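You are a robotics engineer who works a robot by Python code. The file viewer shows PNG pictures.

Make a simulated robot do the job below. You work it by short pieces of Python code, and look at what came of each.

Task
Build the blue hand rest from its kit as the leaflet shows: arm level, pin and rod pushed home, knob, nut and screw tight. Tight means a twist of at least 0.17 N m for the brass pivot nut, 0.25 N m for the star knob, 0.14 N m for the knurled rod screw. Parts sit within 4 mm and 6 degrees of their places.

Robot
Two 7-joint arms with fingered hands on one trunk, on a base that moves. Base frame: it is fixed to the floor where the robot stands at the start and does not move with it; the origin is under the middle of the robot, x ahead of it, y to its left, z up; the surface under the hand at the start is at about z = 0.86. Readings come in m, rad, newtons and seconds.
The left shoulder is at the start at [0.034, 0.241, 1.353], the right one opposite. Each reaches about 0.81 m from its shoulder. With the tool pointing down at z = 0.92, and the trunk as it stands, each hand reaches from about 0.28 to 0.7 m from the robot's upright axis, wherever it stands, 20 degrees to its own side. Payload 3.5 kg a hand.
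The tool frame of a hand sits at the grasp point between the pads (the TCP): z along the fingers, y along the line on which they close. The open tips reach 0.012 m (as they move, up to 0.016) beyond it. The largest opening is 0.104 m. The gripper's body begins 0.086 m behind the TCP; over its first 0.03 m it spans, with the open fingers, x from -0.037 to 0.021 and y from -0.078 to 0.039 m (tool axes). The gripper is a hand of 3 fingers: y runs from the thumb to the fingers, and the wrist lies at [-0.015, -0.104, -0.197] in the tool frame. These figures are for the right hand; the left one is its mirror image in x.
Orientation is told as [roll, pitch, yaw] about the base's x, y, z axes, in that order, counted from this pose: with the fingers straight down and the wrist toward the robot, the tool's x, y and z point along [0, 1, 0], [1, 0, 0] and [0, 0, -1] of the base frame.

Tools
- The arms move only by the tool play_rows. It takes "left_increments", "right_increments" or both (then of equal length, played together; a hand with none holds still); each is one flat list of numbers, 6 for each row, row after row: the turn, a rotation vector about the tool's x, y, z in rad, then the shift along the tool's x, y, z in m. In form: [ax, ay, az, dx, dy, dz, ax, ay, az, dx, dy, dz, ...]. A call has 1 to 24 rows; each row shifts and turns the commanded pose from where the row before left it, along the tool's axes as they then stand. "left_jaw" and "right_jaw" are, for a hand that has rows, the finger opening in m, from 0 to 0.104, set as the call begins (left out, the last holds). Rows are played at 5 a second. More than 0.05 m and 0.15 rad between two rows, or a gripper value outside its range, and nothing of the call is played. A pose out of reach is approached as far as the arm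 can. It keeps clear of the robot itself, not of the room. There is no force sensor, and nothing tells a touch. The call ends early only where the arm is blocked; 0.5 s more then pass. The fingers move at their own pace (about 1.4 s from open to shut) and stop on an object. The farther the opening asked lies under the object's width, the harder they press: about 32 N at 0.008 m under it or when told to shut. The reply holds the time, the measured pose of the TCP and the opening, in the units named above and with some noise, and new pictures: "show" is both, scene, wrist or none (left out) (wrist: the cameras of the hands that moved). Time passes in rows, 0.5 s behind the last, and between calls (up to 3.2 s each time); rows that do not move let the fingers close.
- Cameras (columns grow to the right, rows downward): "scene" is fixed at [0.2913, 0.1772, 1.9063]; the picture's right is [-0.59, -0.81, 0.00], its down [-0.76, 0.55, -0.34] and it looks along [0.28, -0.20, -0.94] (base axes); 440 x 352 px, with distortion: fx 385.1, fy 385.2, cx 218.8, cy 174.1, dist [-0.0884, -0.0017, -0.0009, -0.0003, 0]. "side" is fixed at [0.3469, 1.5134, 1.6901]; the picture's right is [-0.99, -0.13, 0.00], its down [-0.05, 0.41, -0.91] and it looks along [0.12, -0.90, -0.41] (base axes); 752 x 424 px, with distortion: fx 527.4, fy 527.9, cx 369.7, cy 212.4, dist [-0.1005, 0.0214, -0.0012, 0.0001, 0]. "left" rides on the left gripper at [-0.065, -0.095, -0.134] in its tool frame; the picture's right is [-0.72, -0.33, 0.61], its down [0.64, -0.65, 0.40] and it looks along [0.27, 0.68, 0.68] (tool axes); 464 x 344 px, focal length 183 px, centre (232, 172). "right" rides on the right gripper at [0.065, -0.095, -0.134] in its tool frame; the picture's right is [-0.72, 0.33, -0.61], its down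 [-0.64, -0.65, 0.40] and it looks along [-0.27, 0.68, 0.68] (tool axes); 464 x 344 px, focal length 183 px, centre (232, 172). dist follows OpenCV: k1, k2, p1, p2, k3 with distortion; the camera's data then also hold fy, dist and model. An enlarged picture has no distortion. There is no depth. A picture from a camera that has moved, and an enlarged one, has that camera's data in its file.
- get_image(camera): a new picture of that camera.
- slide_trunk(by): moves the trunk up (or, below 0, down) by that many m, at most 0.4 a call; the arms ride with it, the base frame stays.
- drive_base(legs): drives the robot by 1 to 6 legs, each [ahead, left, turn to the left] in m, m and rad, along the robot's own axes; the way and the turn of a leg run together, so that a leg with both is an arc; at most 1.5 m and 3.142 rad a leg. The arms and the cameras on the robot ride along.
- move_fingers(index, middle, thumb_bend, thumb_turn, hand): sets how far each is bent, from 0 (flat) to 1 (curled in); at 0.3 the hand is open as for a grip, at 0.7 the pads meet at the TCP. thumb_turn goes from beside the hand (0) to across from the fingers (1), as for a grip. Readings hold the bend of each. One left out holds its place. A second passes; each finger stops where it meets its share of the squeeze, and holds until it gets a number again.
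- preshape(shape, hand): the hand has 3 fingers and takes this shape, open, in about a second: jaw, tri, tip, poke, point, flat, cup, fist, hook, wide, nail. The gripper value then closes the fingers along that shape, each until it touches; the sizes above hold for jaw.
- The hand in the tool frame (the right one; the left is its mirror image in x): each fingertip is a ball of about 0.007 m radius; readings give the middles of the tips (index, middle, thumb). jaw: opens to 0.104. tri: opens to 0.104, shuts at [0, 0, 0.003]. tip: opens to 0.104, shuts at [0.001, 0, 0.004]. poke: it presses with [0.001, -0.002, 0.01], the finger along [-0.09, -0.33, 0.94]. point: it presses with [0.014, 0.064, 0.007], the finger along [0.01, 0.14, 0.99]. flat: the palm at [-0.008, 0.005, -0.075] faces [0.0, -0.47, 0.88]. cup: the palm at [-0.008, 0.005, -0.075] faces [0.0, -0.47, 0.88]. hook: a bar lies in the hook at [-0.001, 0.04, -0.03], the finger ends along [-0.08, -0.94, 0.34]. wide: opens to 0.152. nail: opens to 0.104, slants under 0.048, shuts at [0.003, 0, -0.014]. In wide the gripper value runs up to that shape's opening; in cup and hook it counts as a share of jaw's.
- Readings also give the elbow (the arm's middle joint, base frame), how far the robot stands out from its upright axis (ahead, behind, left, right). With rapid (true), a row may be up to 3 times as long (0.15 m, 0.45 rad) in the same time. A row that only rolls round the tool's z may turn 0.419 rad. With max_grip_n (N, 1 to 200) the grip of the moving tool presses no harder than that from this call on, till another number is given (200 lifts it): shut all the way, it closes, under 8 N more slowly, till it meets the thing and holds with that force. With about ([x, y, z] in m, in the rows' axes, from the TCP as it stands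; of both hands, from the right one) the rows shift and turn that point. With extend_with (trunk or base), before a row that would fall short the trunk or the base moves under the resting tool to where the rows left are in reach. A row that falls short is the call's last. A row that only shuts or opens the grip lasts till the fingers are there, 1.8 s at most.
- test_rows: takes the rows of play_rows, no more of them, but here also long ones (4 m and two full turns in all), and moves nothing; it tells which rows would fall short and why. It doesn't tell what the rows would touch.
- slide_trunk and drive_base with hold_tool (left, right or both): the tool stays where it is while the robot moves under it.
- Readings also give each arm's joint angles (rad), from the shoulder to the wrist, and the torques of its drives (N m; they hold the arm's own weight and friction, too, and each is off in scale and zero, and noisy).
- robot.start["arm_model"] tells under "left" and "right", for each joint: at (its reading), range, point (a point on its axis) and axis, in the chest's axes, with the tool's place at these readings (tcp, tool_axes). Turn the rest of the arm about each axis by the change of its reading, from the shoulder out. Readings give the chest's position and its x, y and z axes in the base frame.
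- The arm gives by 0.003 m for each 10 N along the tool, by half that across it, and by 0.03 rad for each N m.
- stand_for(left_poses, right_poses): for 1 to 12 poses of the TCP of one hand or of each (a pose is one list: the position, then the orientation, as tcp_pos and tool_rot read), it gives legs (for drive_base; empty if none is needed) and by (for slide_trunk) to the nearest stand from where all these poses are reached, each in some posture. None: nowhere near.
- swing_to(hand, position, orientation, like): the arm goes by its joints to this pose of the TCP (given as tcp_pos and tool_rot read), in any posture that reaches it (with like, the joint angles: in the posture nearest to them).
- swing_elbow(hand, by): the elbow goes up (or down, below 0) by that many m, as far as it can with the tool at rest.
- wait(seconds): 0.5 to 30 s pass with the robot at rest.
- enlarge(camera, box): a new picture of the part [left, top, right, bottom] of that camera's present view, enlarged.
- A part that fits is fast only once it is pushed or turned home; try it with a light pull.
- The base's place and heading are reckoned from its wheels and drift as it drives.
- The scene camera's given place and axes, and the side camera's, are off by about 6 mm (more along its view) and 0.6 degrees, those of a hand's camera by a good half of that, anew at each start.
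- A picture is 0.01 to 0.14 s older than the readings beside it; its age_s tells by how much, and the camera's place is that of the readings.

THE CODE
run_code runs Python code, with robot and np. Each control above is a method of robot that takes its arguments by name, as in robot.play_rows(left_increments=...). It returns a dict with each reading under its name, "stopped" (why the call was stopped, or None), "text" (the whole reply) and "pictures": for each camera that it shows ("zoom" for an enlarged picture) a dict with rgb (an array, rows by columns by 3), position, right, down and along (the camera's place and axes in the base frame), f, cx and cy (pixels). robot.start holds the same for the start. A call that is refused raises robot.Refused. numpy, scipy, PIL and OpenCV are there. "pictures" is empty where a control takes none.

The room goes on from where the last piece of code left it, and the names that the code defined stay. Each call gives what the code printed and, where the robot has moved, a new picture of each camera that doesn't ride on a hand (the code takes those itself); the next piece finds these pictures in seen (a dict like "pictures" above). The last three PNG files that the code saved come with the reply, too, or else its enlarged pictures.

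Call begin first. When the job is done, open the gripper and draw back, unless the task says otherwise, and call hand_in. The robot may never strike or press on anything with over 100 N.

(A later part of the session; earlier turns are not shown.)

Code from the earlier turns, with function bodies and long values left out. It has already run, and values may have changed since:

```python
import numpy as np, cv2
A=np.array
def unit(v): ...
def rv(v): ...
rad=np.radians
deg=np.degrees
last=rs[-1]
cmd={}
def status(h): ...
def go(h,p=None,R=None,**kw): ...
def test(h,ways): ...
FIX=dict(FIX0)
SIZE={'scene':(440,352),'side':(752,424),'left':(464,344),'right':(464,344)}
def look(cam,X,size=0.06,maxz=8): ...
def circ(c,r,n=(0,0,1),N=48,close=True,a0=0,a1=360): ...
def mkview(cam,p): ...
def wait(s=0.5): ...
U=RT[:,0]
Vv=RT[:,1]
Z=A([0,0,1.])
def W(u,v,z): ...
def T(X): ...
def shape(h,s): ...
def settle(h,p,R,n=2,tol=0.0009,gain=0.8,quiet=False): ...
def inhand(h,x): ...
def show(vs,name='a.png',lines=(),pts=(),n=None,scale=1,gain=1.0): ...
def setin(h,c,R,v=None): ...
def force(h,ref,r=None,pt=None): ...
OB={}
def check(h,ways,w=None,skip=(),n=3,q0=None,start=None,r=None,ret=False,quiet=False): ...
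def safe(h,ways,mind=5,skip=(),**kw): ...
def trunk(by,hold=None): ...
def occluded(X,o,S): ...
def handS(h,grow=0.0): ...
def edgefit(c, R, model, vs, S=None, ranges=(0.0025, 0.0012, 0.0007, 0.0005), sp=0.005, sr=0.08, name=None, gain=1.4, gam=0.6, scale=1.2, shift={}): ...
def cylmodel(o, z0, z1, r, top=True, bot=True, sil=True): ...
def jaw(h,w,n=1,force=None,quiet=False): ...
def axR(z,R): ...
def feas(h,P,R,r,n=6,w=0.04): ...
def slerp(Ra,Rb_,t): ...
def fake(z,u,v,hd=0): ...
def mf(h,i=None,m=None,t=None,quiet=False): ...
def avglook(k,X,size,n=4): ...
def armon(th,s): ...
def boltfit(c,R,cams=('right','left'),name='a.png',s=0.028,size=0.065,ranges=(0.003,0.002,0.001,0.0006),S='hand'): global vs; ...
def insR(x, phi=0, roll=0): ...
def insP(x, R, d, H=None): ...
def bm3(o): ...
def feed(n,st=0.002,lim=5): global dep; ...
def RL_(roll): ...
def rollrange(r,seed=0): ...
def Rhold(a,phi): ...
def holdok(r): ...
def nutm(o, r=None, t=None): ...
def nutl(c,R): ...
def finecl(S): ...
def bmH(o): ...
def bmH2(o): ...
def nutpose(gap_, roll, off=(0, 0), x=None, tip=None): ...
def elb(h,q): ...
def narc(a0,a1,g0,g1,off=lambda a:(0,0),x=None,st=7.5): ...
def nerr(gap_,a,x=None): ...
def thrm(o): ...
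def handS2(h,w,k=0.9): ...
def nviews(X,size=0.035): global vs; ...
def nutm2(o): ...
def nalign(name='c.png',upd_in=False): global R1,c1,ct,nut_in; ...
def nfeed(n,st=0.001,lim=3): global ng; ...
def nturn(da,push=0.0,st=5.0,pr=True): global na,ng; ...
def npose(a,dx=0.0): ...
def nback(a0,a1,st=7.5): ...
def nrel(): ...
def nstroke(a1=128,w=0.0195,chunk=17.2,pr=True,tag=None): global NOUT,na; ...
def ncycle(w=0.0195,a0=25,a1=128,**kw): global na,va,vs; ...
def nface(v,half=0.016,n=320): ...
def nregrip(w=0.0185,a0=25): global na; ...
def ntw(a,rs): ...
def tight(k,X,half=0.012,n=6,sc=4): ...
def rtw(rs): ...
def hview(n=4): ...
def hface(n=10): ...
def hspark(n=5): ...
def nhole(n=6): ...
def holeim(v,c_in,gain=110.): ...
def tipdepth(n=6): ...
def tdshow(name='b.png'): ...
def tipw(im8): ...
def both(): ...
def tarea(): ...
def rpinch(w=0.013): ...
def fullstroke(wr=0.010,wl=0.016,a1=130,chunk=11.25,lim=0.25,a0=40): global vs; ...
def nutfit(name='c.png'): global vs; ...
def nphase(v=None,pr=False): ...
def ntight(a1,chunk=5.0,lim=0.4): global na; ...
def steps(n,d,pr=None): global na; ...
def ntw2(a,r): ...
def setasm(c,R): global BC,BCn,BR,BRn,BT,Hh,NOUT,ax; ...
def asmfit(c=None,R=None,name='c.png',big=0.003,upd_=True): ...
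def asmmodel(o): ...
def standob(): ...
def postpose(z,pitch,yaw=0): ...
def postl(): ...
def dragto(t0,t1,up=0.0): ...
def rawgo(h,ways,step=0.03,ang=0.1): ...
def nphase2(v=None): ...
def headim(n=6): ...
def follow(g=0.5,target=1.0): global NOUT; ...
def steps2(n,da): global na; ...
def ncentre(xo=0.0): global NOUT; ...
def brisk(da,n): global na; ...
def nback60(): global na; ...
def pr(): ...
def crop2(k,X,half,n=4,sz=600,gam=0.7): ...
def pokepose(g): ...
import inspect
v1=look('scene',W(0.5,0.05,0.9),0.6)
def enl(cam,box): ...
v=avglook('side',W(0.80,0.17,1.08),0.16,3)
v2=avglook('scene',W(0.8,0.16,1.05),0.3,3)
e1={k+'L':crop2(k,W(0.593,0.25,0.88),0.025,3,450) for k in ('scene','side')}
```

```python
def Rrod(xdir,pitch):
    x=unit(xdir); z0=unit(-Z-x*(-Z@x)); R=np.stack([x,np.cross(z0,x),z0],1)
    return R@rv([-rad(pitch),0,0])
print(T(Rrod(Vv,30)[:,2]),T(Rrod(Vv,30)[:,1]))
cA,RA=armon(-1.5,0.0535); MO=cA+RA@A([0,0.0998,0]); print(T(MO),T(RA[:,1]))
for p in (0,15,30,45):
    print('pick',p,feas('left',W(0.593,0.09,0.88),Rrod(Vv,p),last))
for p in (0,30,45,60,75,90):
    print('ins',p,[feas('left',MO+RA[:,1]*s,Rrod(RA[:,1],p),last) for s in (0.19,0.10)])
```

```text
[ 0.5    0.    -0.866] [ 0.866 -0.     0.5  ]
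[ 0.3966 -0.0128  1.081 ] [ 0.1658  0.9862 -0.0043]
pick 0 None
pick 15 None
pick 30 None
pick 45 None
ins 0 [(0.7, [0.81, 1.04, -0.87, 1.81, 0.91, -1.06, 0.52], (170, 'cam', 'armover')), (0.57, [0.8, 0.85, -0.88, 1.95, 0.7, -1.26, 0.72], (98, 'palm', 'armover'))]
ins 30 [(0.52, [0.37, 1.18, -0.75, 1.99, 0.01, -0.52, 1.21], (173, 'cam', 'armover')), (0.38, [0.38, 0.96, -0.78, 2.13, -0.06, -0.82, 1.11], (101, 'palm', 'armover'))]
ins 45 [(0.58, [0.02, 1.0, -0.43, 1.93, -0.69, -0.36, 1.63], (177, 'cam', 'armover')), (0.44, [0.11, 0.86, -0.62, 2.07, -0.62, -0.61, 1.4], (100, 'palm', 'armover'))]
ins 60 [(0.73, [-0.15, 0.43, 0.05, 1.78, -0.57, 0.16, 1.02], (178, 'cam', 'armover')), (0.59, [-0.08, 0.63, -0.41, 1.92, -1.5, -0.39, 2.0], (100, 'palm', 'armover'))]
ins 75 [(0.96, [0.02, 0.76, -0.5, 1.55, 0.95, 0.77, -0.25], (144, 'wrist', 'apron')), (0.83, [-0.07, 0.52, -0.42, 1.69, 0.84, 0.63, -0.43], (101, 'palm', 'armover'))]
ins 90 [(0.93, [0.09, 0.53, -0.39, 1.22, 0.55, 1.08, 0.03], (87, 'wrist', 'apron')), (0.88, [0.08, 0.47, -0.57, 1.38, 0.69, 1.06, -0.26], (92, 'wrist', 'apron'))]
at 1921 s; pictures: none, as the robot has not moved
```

```python
print(OB['apron'],OB['leg'],OB['table'])
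for (z,u,v) in [(1.38,-0.02,-0.144),(1.30,-0.073,-0.144),(1.30,-0.02,-0.144),(1.30,-0.04,-0.10),(1.27,-0.06,-0.12),(1.35,0.0,-0.12),(1.33,-0.03,-0.12)]:
    r=fake(z,u,v)
    print((z,u,v))
    print('  pick',[(p,(lambda f: f and (f[0],f[2]))(feas('left',W(0.593,0.09,0.88),Rrod(Vv,p),r,4))) for p in (0,20,35)])
    print('  ins',[(p,s,(lambda f: f and (f[0],f[2][0]))(feas('left',MO+RA[:,1]*s,Rrod(RA[:,1],p),r,4))) for p in (60,80) for s in (0.19,0.10)])
    print('  post',feas('right',*postpose(0.98,5),r,4))
```

```text
(array([ 0.567 , -0.385 ,  0.7905]), array([0.283 , 0.915 , 0.0605])) (array([0.3275, 0.475 , 0.4   ]), array([0.0425, 0.055 , 0.4   ])) (array([ 0.567 , -0.385 ,  0.8255]), array([0.283 , 0.915 , 0.0255]))
(1.38, -0.02, -0.144)
  pick [(0, (0.67, (17, 'palm', 'shelf'))), (20, (0.8, (48, 'palm', 'shelf'))), (35, (0.63, (61, 'palm', 'rod')))]
  ins [(60, 0.19, (0.57, 178)), (60, 0.1, (0.44, 100)), (80, 0.19, (0.89, 126)), (80, 0.1, (0.77, 102))]
  post (0.97, [0.46, 0.57, -1.44, 1.49, 1.29, 0.6, 0.92], (36, 'flange', 'green'))
(1.3, -0.073, -0.144)
  pick [(0, (0.68, (17, 'palm', 'shelf'))), (20, (0.87, (48, 'palm', 'shelf'))), (35, (0.8, (61, 'palm', 'rod')))]
  ins [(60, 0.19, (0.44, 178)), (60, 0.1, (0.3, 100)), (80, 0.19, (0.69, 126)), (80, 0.1, (0.56, 102))]
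  post (0.8, [0.49, 0.63, -1.19, 1.71, 1.58, 0.33, 0.61], (36, 'flange', 'green'))
(1.3, -0.02, -0.144)
  pick [(0, (0.92, (17, 'palm', 'shelf'))), (20, (0.99, (48, 'palm', 'shelf'))), (35, (0.91, (61, 'palm', 'rod')))]
  ins [(60, 0.19, (0.29, 178)), (60, 0.1, (0.15, 100)), (80, 0.19, (0.55, 125)), (80, 0.1, (0.43, 102))]
  post (0.65, [0.34, 0.68, -1.16, 1.86, 1.65, 0.37, 0.44], (36, 'flange', 'green'))
(1.3, -0.04, -0.1)
  pick [(0, (0.76, (17, 'palm', 'shelf'))), (20, (0.84, (48, 'palm', 'shelf'))), (35, (0.78, (61, 'palm', 'rod')))]
  ins [(60, 0.19, (0.28, 178)), (60, 0.1, (0.19, 100)), (80, 0.19, (0.55, 123)), (80, 0.1, (0.47, 102))]
  post (0.68, [0.16, 0.67, -0.84, 1.83, -2.17, -0.15, -2.07], (36, 'flange', 'green'))
(1.27, -0.06, -0.12)
  pick [(0, (0.8, (17, 'palm', 'shelf'))), (20, (0.9, (48, 'palm', 'shelf'))), (35, (0.86, (61, 'palm', 'rod')))]
  ins [(60, 0.19, (0.27, 178)), (60, 0.1, (0.15, 100)), (80, 0.19, (0.51, 122)), (80, 0.1, (0.4, 102))]
  post (0.62, [0.37, 0.71, -1.03, 1.89, 1.78, 0.24, 0.37], (36, 'flange', 'green'))
(1.35, 0.0, -0.12)
  pick [(0, (0.83, (17, 'palm', 'shelf'))), (20, (0.87, (48, 'palm', 'shelf'))), (35, (0.76, (61, 'palm', 'rod')))]
  ins [(60, 0.19, (0.38, 178)), (60, 0.1, (0.28, 100)), (80, 0.19, (0.68, 124)), (80, 0.1, (0.59, 102))]
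  post (0.81, [0.4, 0.71, -1.37, 1.7, 1.35, 0.55, 0.81], (36, 'flange', 'green'))
(1.33, -0.03, -0.12)
  pick [(0, (0.78, (17, 'palm', 'shelf'))), (20, (0.86, (48, 'palm', 'shelf'))), (35, (0.76, (61, 'palm', 'rod')))]
  ins [(60, 0.19, (0.38, 178)), (60, 0.1, (0.27, 100)), (80, 0.19, (0.67, 124)), (80, 0.1, (0.57, 102))]
  post (0.8, [0.47, 0.71, -1.35, 1.72, 1.43, 0.49, 0.78], (36, 'flange', 'green'))
at 1921 s; pictures: none, as the robot has not moved
```

```python
P,R=cmd['left']
ways=[(P-R[:,2]*0.03+Vv*0.03,R),(W(0.33,0.10,1.07),slerp(R,Rrod(Vv,45),0.3)),(W(0.42,0.13,1.08),Rrod(Vv,45))]
print(test('left',ways)); check('left',ways)
```

```text
every row is in reach
left fingertips at the last pose, as now bent (base frame): [[0.445, 0.013, 1.078], [0.411, 0.034, 1.111], [0.412, 0.018, 1.107]]
clear [(39, ('fingers', 'pinhead'), '1/25'), (53, ('fingers', 'armtop'), '1/25'), (53, ('fingers', 'nose'), '1/25')] ik err 0.0 q [ 0.84  1.11 -1.55  2.06 -0.7  -1.06  1.94]
at 1921 s; pictures: scene, side
```

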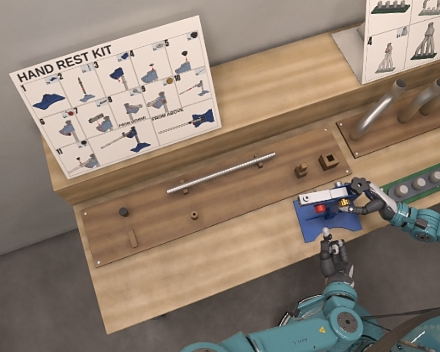

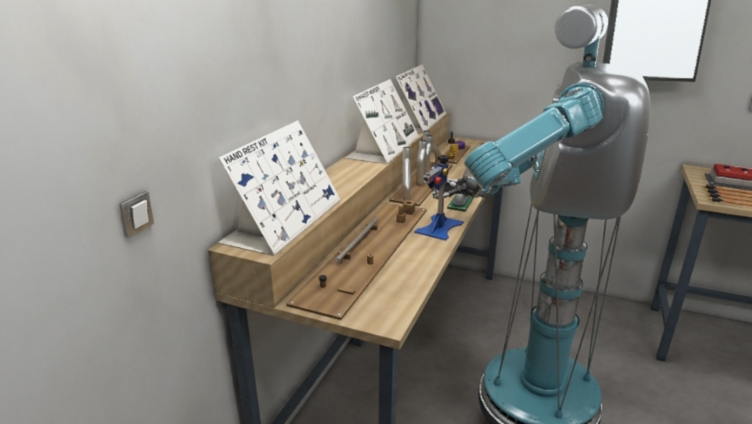

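```python
safe('left',ways,20)
shape('left','jaw'); jaw('left',0.035,force=200)
jaw('right',0.02); jaw('right',0.05)
status('right')
print(last['left_fingertips'],last['right_fingertips'])
```

```text
clear [(39, ('fingers', 'pinhead'), '1/25'), (53, ('fingers', 'armtop'), '1/25'), (53, ('fingers', 'nose'), '1/25')] ik err 0.0 q [ 0.84  1.11 -1.55  2.06 -0.7  -1.06  1.94]
left t 1927.2 p [0.4387 0.0178 1.0784] rpy [ -0.3 -45.  -14.7] err mm [-0.6  1.5 -1.6] deg [-0.24  0.03  0.11] w 0.0 q [ 0.83  1.11 -1.53  2.06 -0.71 -1.05  1.95]
left jaw w 0.0339 tips [[-5.8, 23.6, 4.4], [10.8, 23.6, 4.2], [0.2, -23.6, 3.3]] [0.58, 0.57, 0.57, 1.0]
right jaw w 0.0186 tips [[7.2, 18.1, 4.7], [-11.5, 15.9, 3.8], [0.3, -16.9, 2.8]] [0.62, 0.63, 0.63, 1.0]
right jaw w 0.0477 tips [[5.2, 31.0, 3.5], [-11.2, 31.7, 4.3], [0.8, -32.6, 2.3]] [0.51, 0.51, 0.51, 1.0]
right cmd off record by mm [0.5 0.5 0.3] deg [ 0.05 -0.05  0.01]
right t 1932.0 p [ 0.3248 -0.237   0.9808] rpy [ 86.3   0.  -23.9] err mm [0.2 0.5 0.5] deg [0.2  0.05 0.04] w 0.0477 q [ 0.35  0.44 -1.05  1.31  0.63  0.37  1.46]
[[-0.006, 0.0234, 0.0043], [0.0103, 0.0252, 0.0044], [0.0004, -0.0251, 0.0028]] [[0.0052, 0.031, 0.0035], [-0.0112, 0.0317, 0.0043], [0.0008, -0.0326, 0.0023]]
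at 1932 s; pictures: scene, side
```

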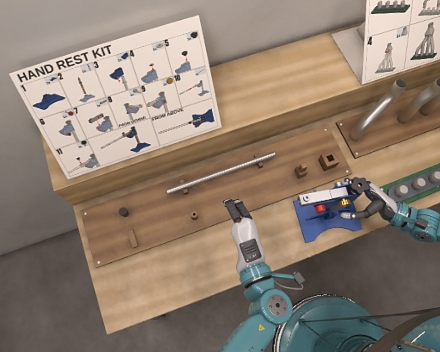

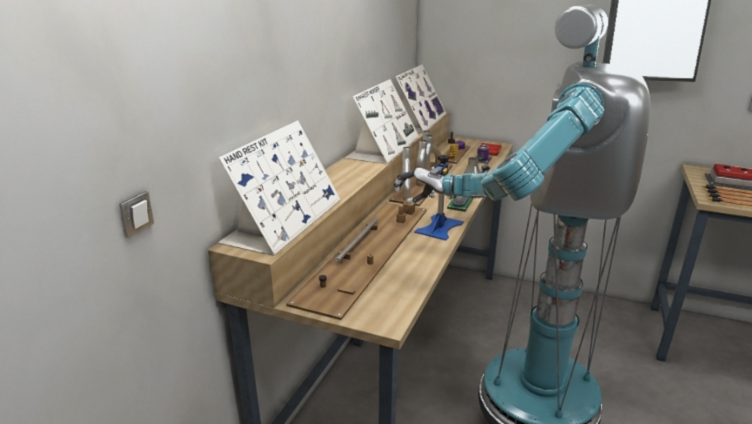

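```python
P,R=cmd['right']; go('right',P-R[:,2]*0.04)
trunk(-0.08,'right'); status('right'); status('left')
Rp=Rrod(Vv,20); Pp=W(0.593,0.09,0.88)
ways=[(Pp-Rp[:,2]*0.05,Rp)]
safe('left',ways,10)
```

```text
right t 1932.9 p [ 0.3105 -0.2747  0.9833] rpy [ 86.3   0.1 -23.9] err mm [ 2.  -0.8  0.4] deg [0.23 0.1  0.04] w 0.0481 q [ 0.35  0.55 -1.07  1.36  0.63  0.42  1.52]
right cmd re-synced by mm [ 1.6 -0.9  0.3] deg [0. 0. 0.] from reading mm [-0.3  0.6 -0.2]
chest [-0.0845, -0.1263, 1.3007]
right t 1934.8 p [ 0.3105 -0.275   0.983 ] rpy [ 86.3   0.  -23.9] err mm [ 0.4 -0.2 -0.3] deg [0.2  0.05 0.04] w 0.0481 q [ 0.24  0.63 -0.82  1.75  0.61  0.11  1.47]
left t 1934.8 p [0.4409 0.0165 1.0014] rpy [ -0.2 -45.1 -14.8] err mm [1.6 0.2 1.4] deg [-0.18 -0.05  0.08] w 0.0348 q [ 0.12  0.92 -0.63  2.1  -0.7  -0.78  1.52]
clear [(34, ('cam', 'armover'), '8/9'), (36, ('fingers', 'rod'), '9/9'), (44, ('fingers', 'shelf'), '9/9')] ik err 0.0 q [ 0.84  0.55 -0.98  1.3   0.16 -0.72  0.95]
left t 1936.7 p [ 0.5808 -0.0636  0.925 ] rpy [ -0.1 -20.1 -15. ] err mm [ 1.3 -0.8 -2. ] deg [-0.08 -0.09  0.05] w 0.0348 q [ 0.83  0.53 -0.94  1.28  0.16 -0.72  0.92]
at 1937 s; pictures: scene, side
```

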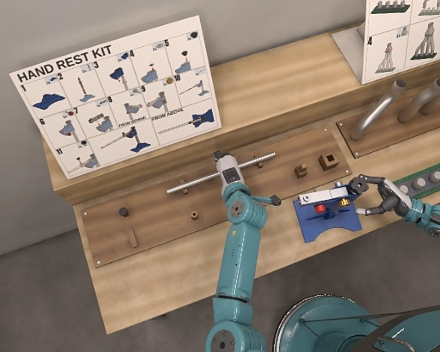

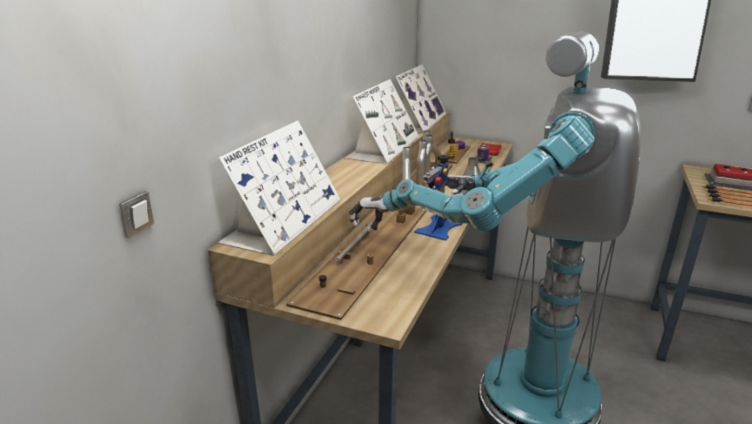

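```python
RODL=0.340; RODR=0.007
def rodmodel(o):
    out=cylmodel(o,-RODL/2,RODL/2,RODR,sil=False)
    d=unit([o[0],o[1],0]); s=A([-d[1],d[0],0])*RODR
    for k in (1,-1): out.append(k*s+np.outer(np.linspace(-RODL/2,RODL/2,171),[0,0,1]))
    return out
def rodlines(c,R): return [circ(c+R[:,2]*s*RODL/2,RODR,R[:,2],24) for s in(-1,1)]+[A([c-R[:,2]*RODL/2,c+R[:,2]*RODL/2])]
rodc=W(0.593,0.09,0.88); rodR=axR(Vv,np.stack([U,Z,Vv],1))
vv={}
for k in ('scene','side'):
    for s,nm in ((1,'L'),(-1,'R')):
        vv[k+nm]=crop2(k,rodc+Vv*s*0.16,0.025,2,400)
vv['leftM']=avglook('left',rodc,0.06,2); vv['leftR']=avglook('left',rodc-Vv*0.12,0.06,2) if look('left',rodc-Vv*0.12) else vv['leftM']
vv['leftL']=avglook('left',rodc+Vv*0.16,0.05,2)
show(vv,'a.png',lines=rodlines(rodc,rodR),n=4)
```

```text
at 1937 s; pictures: a.png
```

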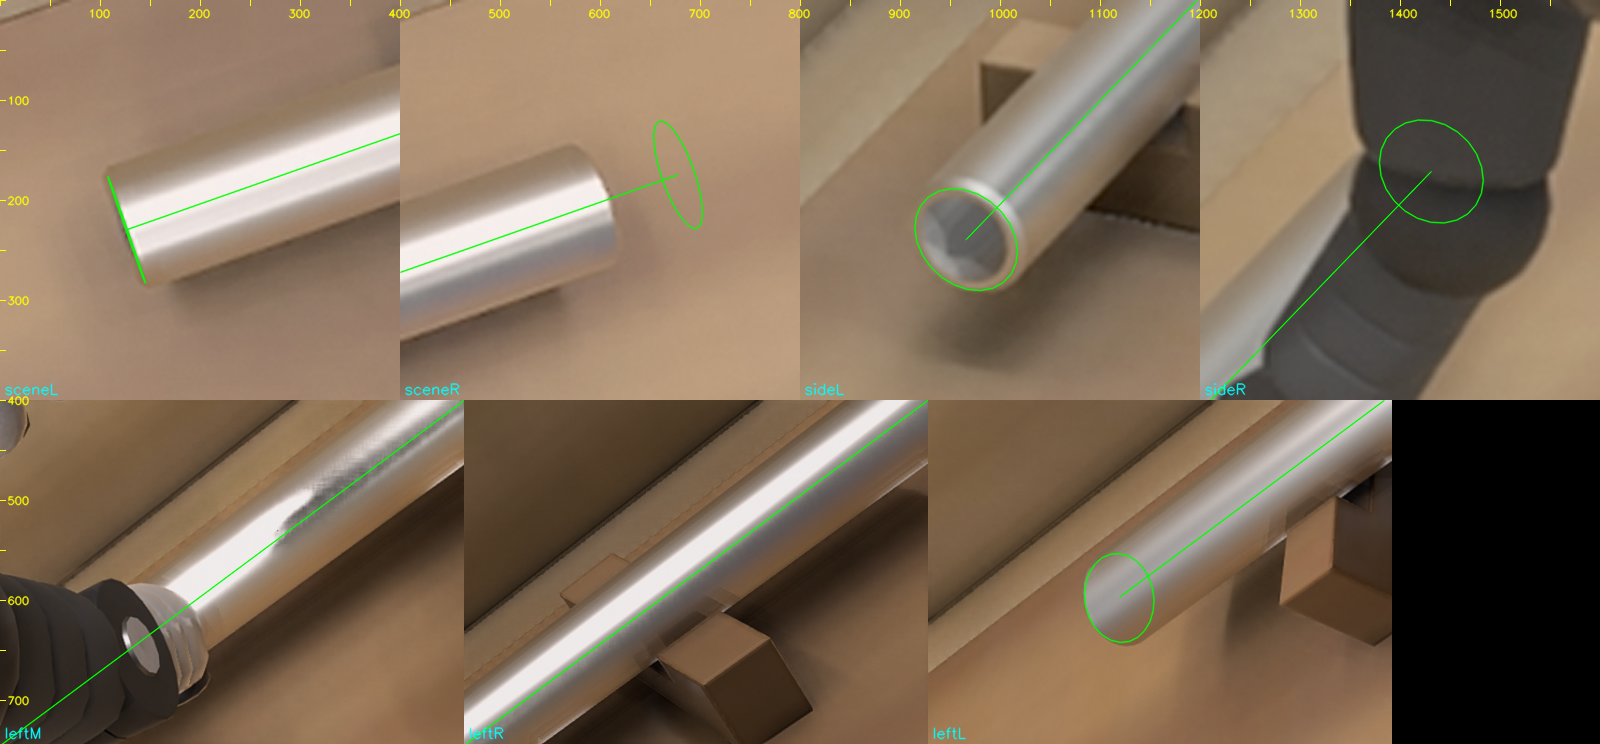

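```python
RODL=0.330; RODR=0.0078
rodc=W(0.593,0.0953,0.8805); vv.pop('sideR')
rodc,rodR=edgefit(rodc,rodR,rodmodel,vv,handS('left'),ranges=(0.0012,0.0008,0.0005),sp=0.003,sr=0.01,name=None)
print(T(rodc),T(rodR[:,2]))
show(vv,'a.png',lines=rodlines(rodc,rodR),n=3,scale=1.3)
w2={k:crop2(k,MO,0.022,4,600) for k in ('scene','side')}
show(w2,'b.png',lines=[circ(MO,0.008,RA[:,1],32)])
```

```text
[0.5928 0.094  0.8801] [ 0.      1.     -0.0005]
at 1937 s; pictures: a.png, b.png
```

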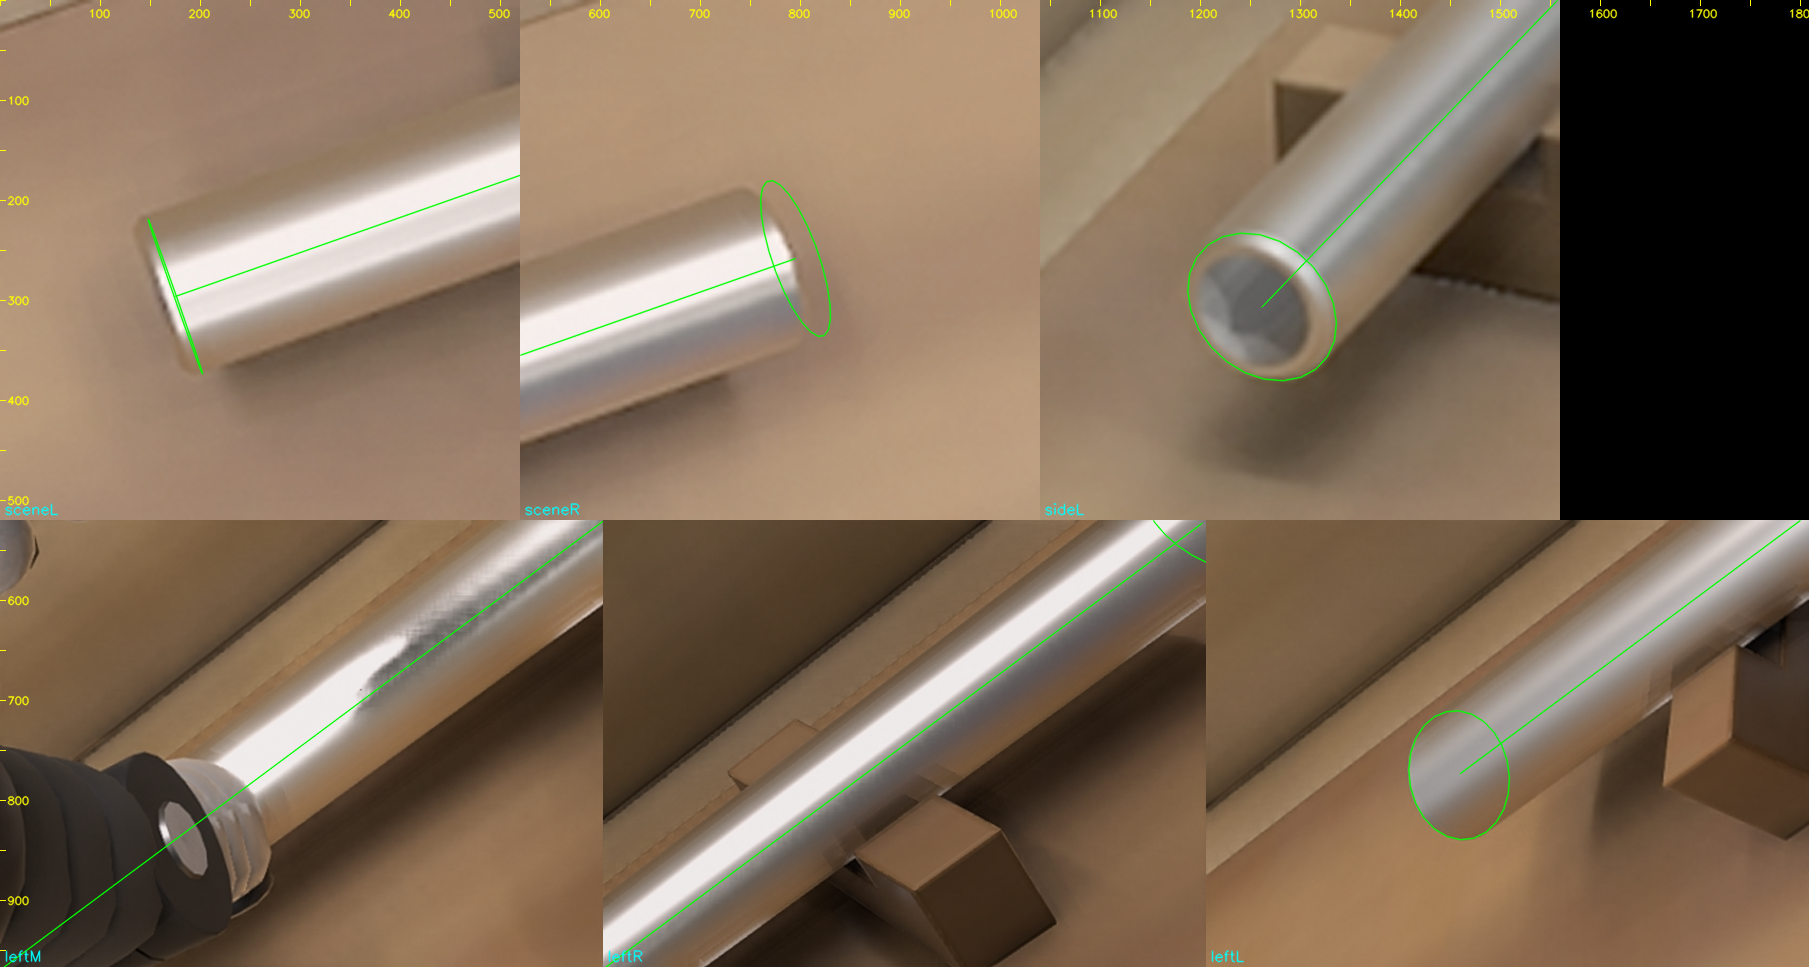

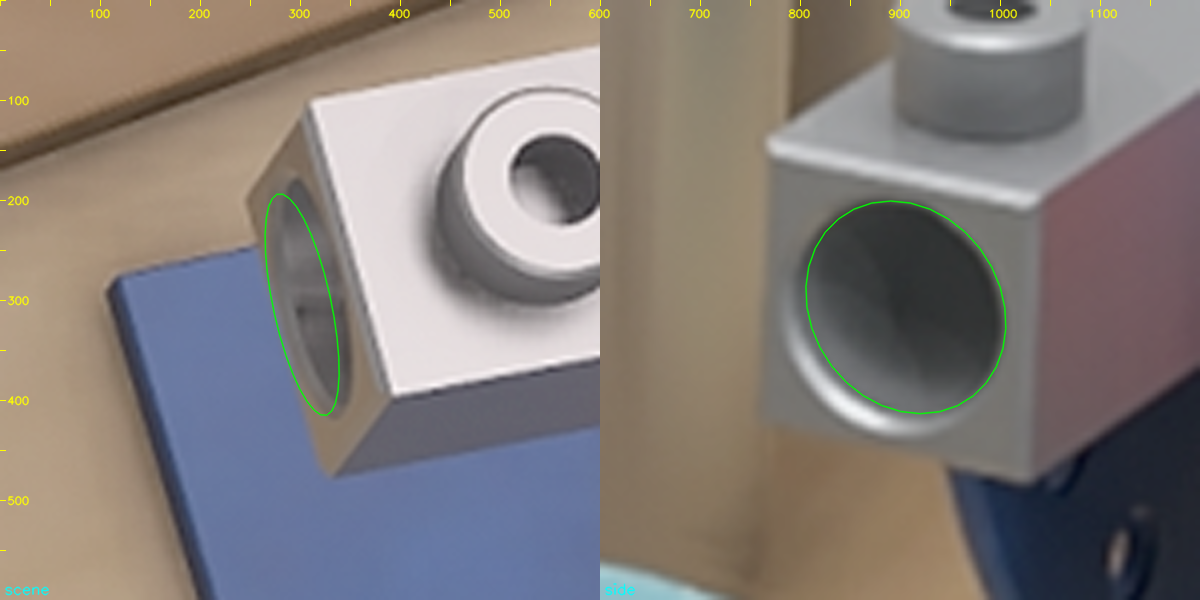

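```python
RODL=0.327; RODR=0.008; rodc=W(0.5928,0.0965,0.8801)
OB['rod']=(A([0.5928,0.0965,0.8801]),A([0.008,0.1635,0.008]))
shape('left','tri'); jaw('left',0.032,force=200)
Rp=Rrod(Vv,20); Pp=rodc-Rp[:,2]*0.001
safe('left',[(Pp-Rp[:,2]*0.03,Rp)],5,step=0.01)
safe('left',[(Pp,Rp)],2,step=0.006)
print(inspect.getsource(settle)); settle('left'); status('left'); print(A(last['left_fingertips'])*1000)
vv={k:crop2(k,rodc,0.035,2,600) for k in ('left','side','scene')}
show(vv,'a.png',lines=rodlines(rodc,rodR))
```

```text
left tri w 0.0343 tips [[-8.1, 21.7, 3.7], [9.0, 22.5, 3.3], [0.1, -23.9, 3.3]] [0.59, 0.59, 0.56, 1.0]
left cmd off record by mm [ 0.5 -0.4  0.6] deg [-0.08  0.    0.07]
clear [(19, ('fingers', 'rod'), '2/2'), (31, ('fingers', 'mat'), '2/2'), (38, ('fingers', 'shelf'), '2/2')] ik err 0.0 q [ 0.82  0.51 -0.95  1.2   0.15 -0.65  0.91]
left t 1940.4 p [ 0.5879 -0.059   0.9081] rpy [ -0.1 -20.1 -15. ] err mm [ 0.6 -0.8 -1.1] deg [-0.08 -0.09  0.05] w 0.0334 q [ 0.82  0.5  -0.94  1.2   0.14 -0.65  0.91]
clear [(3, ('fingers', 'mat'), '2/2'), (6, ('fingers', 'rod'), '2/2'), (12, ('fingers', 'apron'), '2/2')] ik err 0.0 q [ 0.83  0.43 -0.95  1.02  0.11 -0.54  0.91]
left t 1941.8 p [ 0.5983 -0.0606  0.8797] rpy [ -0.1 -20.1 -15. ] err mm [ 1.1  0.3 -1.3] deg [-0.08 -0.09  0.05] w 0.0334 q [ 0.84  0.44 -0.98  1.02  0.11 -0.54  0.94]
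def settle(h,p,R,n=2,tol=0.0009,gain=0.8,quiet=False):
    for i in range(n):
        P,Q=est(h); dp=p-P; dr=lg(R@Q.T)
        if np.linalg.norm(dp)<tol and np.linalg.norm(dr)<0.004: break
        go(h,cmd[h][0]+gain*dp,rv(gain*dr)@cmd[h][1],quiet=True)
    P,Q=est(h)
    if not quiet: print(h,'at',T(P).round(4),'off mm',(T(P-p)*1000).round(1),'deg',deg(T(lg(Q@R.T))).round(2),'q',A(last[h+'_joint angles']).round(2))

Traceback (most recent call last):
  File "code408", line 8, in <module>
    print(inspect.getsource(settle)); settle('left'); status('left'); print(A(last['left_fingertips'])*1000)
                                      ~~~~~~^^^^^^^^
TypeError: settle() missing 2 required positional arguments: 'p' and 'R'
at 1942 s; pictures: scene, side
```

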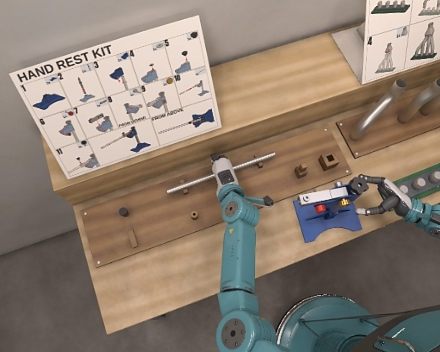

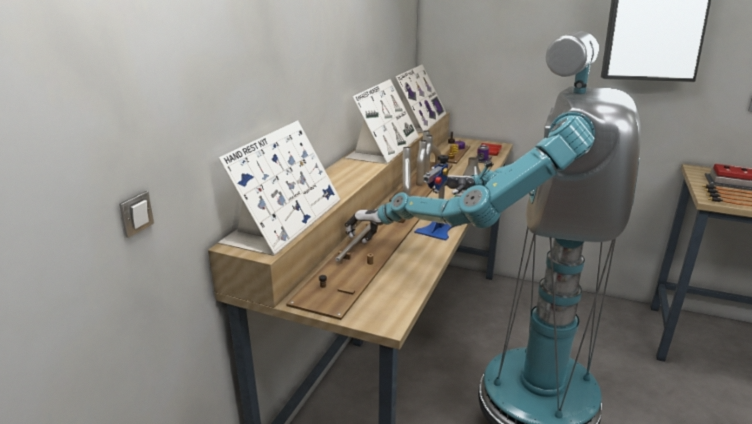

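```python
settle('left',Pp,Rp); print(A(last['left_fingertips'])*1000)
jaw('left',0.022)
vv={k:crop2(k,rodc,0.035,2,600) for k in ('left','side','scene')}
show(vv,'a.png',lines=rodlines(rodc,rodR))
print(setin('left',rodc,rodR)[0]*1000)
```

```text
left at [0.5907 0.0974 0.8827] off mm [-1.8  0.9  1.7] deg [-0.02 -0.12  0.05] q [ 0.84  0.44 -0.97  1.04  0.11 -0.54  0.94]
[[ -9.   21.6   3.7]
 [  8.9  23.5   2.5]
 [  0.1 -23.9   3.3]]
left tri w 0.0215 tips [[-8.6, 18.3, 3.7], [9.0, 18.7, 3.1], [0.5, -20.7, 3.4]] [0.61, 0.61, 0.62, 1.0]
left cmd off record by mm [-0.6  0.3 -1. ] deg [ 0.04 -0.08 -0.09]
[-0.8023  1.1314  2.9774]
at 1944 s; pictures: scene, side, a.png
```

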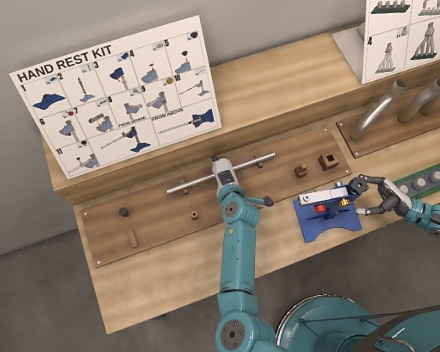

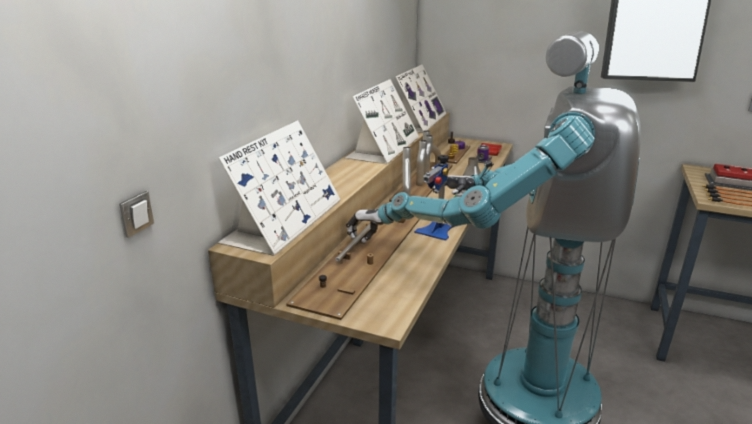

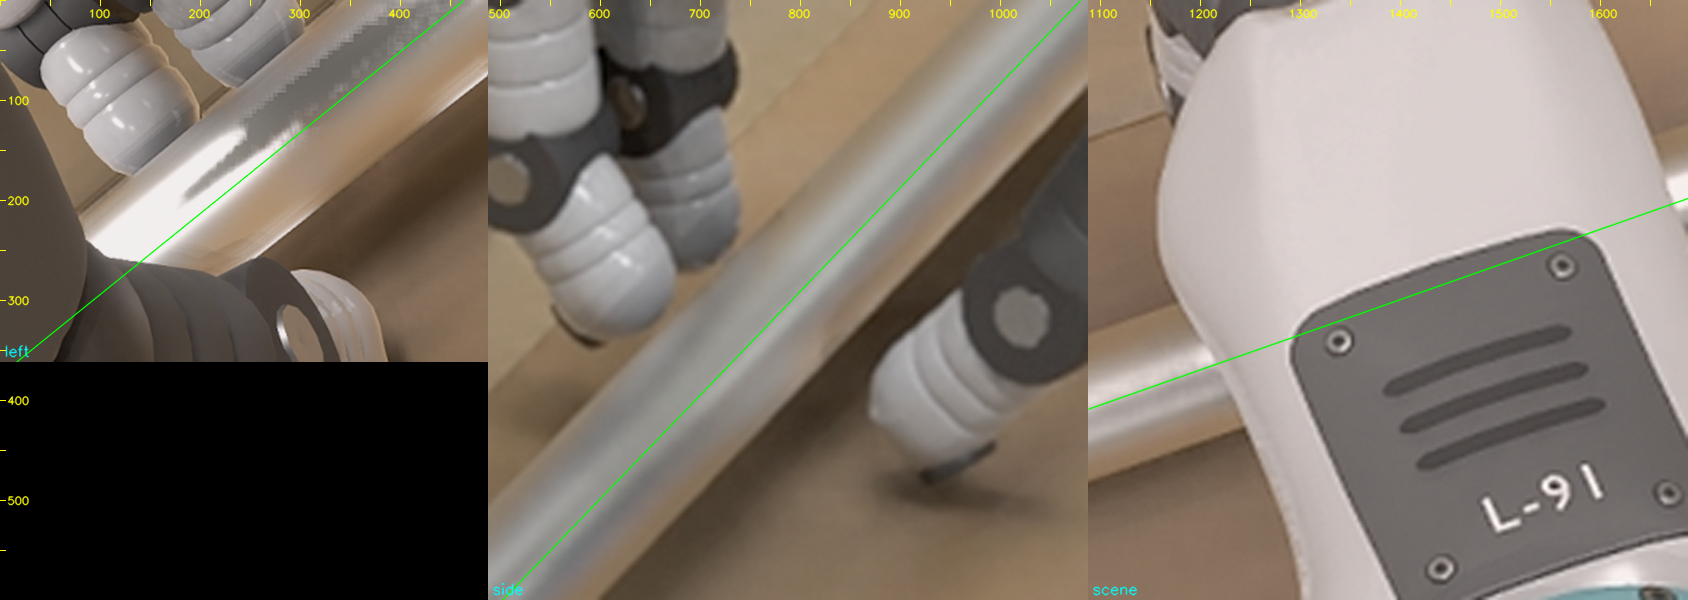

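```python
x=setin('left',rodc,rodR)[0]; print(x*1000)
P,R=cmd['left']; go('left',P+R@(x-A([0,-0.0008,0.0026])))
print(setin('left',rodc,rodR)[0]*1000)
jaw('left',0.0175); jaw('left',0.0135)
print(setin('left',rodc,rodR)[0]*1000)
```

```text
[-0.8023  1.1314  2.9774]
left t 1944.6 p [ 0.5973 -0.0601  0.8819] rpy [ -0.1 -20.1 -15. ] err mm [0.2 1.5 0.3] deg [-0.15 -0.12  0.25] w 0.0208 q [ 0.84  0.44 -0.98  1.03  0.11 -0.54  0.94]
[ 0.0053 -0.7024  2.0312]
left tri w 0.0188 tips [[-7.7, 15.3, 4.2], [9.0, 14.5, 3.1], [0.7, -16.0, 2.7]] [0.64, 0.64, 0.63, 1.0]
left cmd off record by mm [ 0.5 -0.5  0.3] deg [0.02 0.04 0.05]
left tri w 0.0158 tips [[-9.0, 13.4, 3.6], [8.6, 12.8, 2.8], [0.1, -14.6, 2.1]] [0.66, 0.66, 0.64, 1.0]
left cmd off record by mm [-0.2  0.8  0.4] deg [-0.04 -0.04 -0.01]
[-0.261  -0.2784  1.6031]
at 1946 s; pictures: scene, side
```

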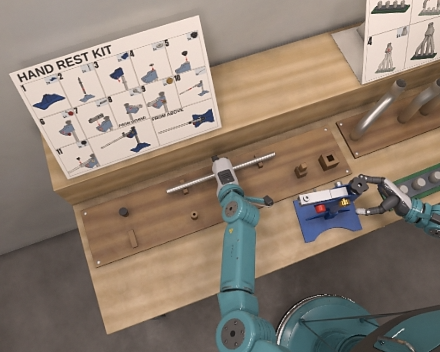

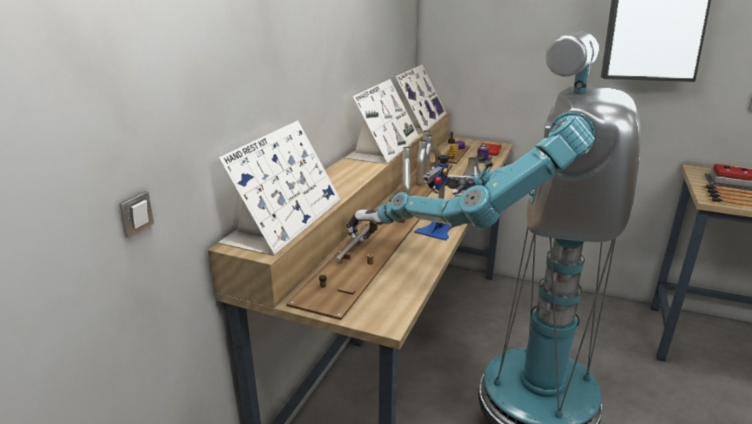

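```python
mf('left',t=0.675)
def rodfit(c,R,name='a.png',rng=(0.002,0.001,0.0006),extra=None,S=None,sr=0.03):
    vv={}
    for k in ('scene','side'):
        for s,nm in ((1,'L'),(-1,'R')):
            X=c+R[:,2]*s*(RODL/2-0.006)
            if occluded(X[None],FIX[k][0],np.r_[handS('left'),handS('right')])[0]: continue
            vv[k+nm]=crop2(k,X,0.025,2,400)
    for s,nm in ((-0.04,'M'),(-RODL/2+0.01,'R'),(RODL/2-0.005,'L')):
        X=c+R[:,2]*s
        if look('left',X) is not None: vv['left'+nm]=avglook('left',X,0.05,2)
    c,R=edgefit(c,R,rodmodel,vv,handS('left'),ranges=rng,sp=0.003,sr=sr)
    show(vv,name,lines=rodlines(c,R),n=4)
    x=setin('left',c,R); print('rod',T(c).round(4),T(R[:,2]).round(4),'in hand',(x[0]*1000).round(1),deg(x[1][:,2]).round(2)[1:])
    return c,R,x
xr=setin('left',rodc,rodR); refL0=dict(last)
P,R=cmd['left']; go('left',P+Z*0.012,step=0.004)
c,R,xr=rodfit(*inhand('left',xr)); print(force('left',refL0))
```

```text
left {'thumb_bend': 0.675} -> fingers 0.0125 [0.67, 0.67, 0.63, 1.0] [[-7.4, 11.8, 2.6], [8.6, 12.8, 2.8], [0.6, -13.4, 1.8]]
left t 1948.3 p [ 0.5981 -0.0623  0.893 ] rpy [ -0.1 -20.1 -15. ] err mm [ 0.6 -1.  -1.3] deg [-0.13 -0.12  0.21] w 0.012 q [ 0.85  0.46 -0.97  1.07  0.13 -0.57  0.93]
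rod [0.5908 0.0964 0.8935] [ 0.01    0.9999 -0.0008] in hand [ 1.1 -2.3 -1.1] [0.57 0.22]
[-1.6048  0.3602  1.1198]
at 1948 s; pictures: scene, side, a.png
```

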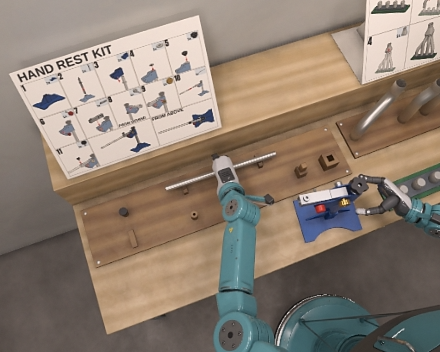

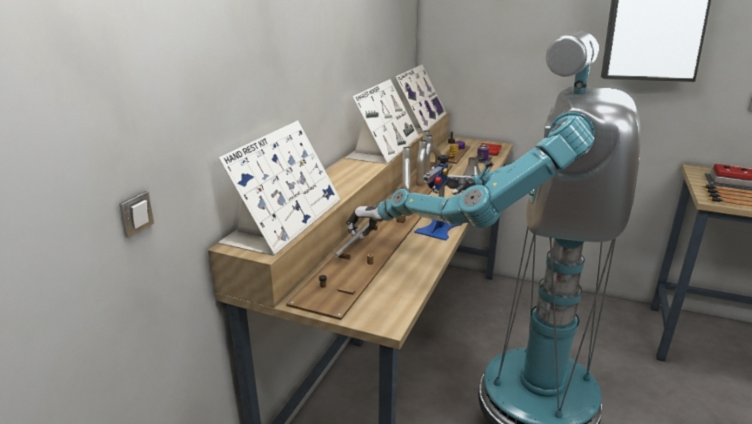

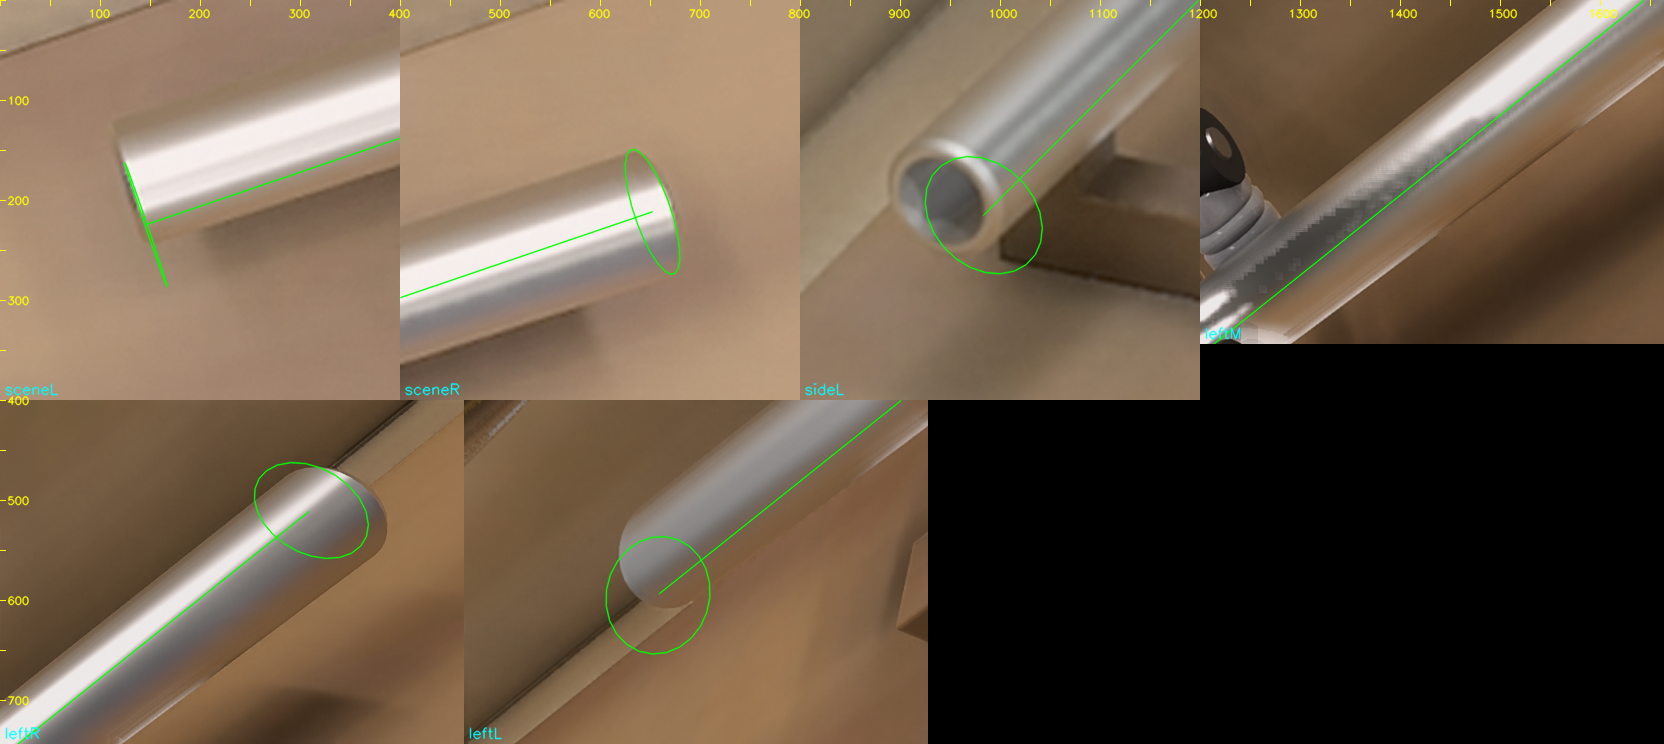

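```python
R=rv(Z*rad(-1.4))@R; c=c+U*0.002+Z*0.001
c,R,xr=rodfit(c,R,rng=(0.003,0.0015,0.001,0.0006))
print(A(last['left_fingertips'])*1000)
wait(4)
c,R,xr=rodfit(c,R,'b.png',rng=(0.003,0.0015,0.001,0.0006))
print(A(last['left_fingertips'])*1000)
```

```text
rod [0.5941 0.0955 0.8923] [0.0238 0.9996 0.012 ] in hand [0.2 0.4 1.2] [ 1.56 -0.2 ]
[[ -8.5  13.3   4. ]
 [  9.   14.2   3.1]
 [  0.8 -13.1   3.4]]
rod [0.5941 0.0956 0.8926] [0.0228 0.9996 0.0136] in hand [0.3 0.7 1.6] [ 1.52 -0.31]
[[ -8.5  13.3   4. ]
 [  9.   14.2   3.1]
 [  0.8 -13.1   3.4]]
at 1952 s; pictures: scene, side, a.png, b.png
```

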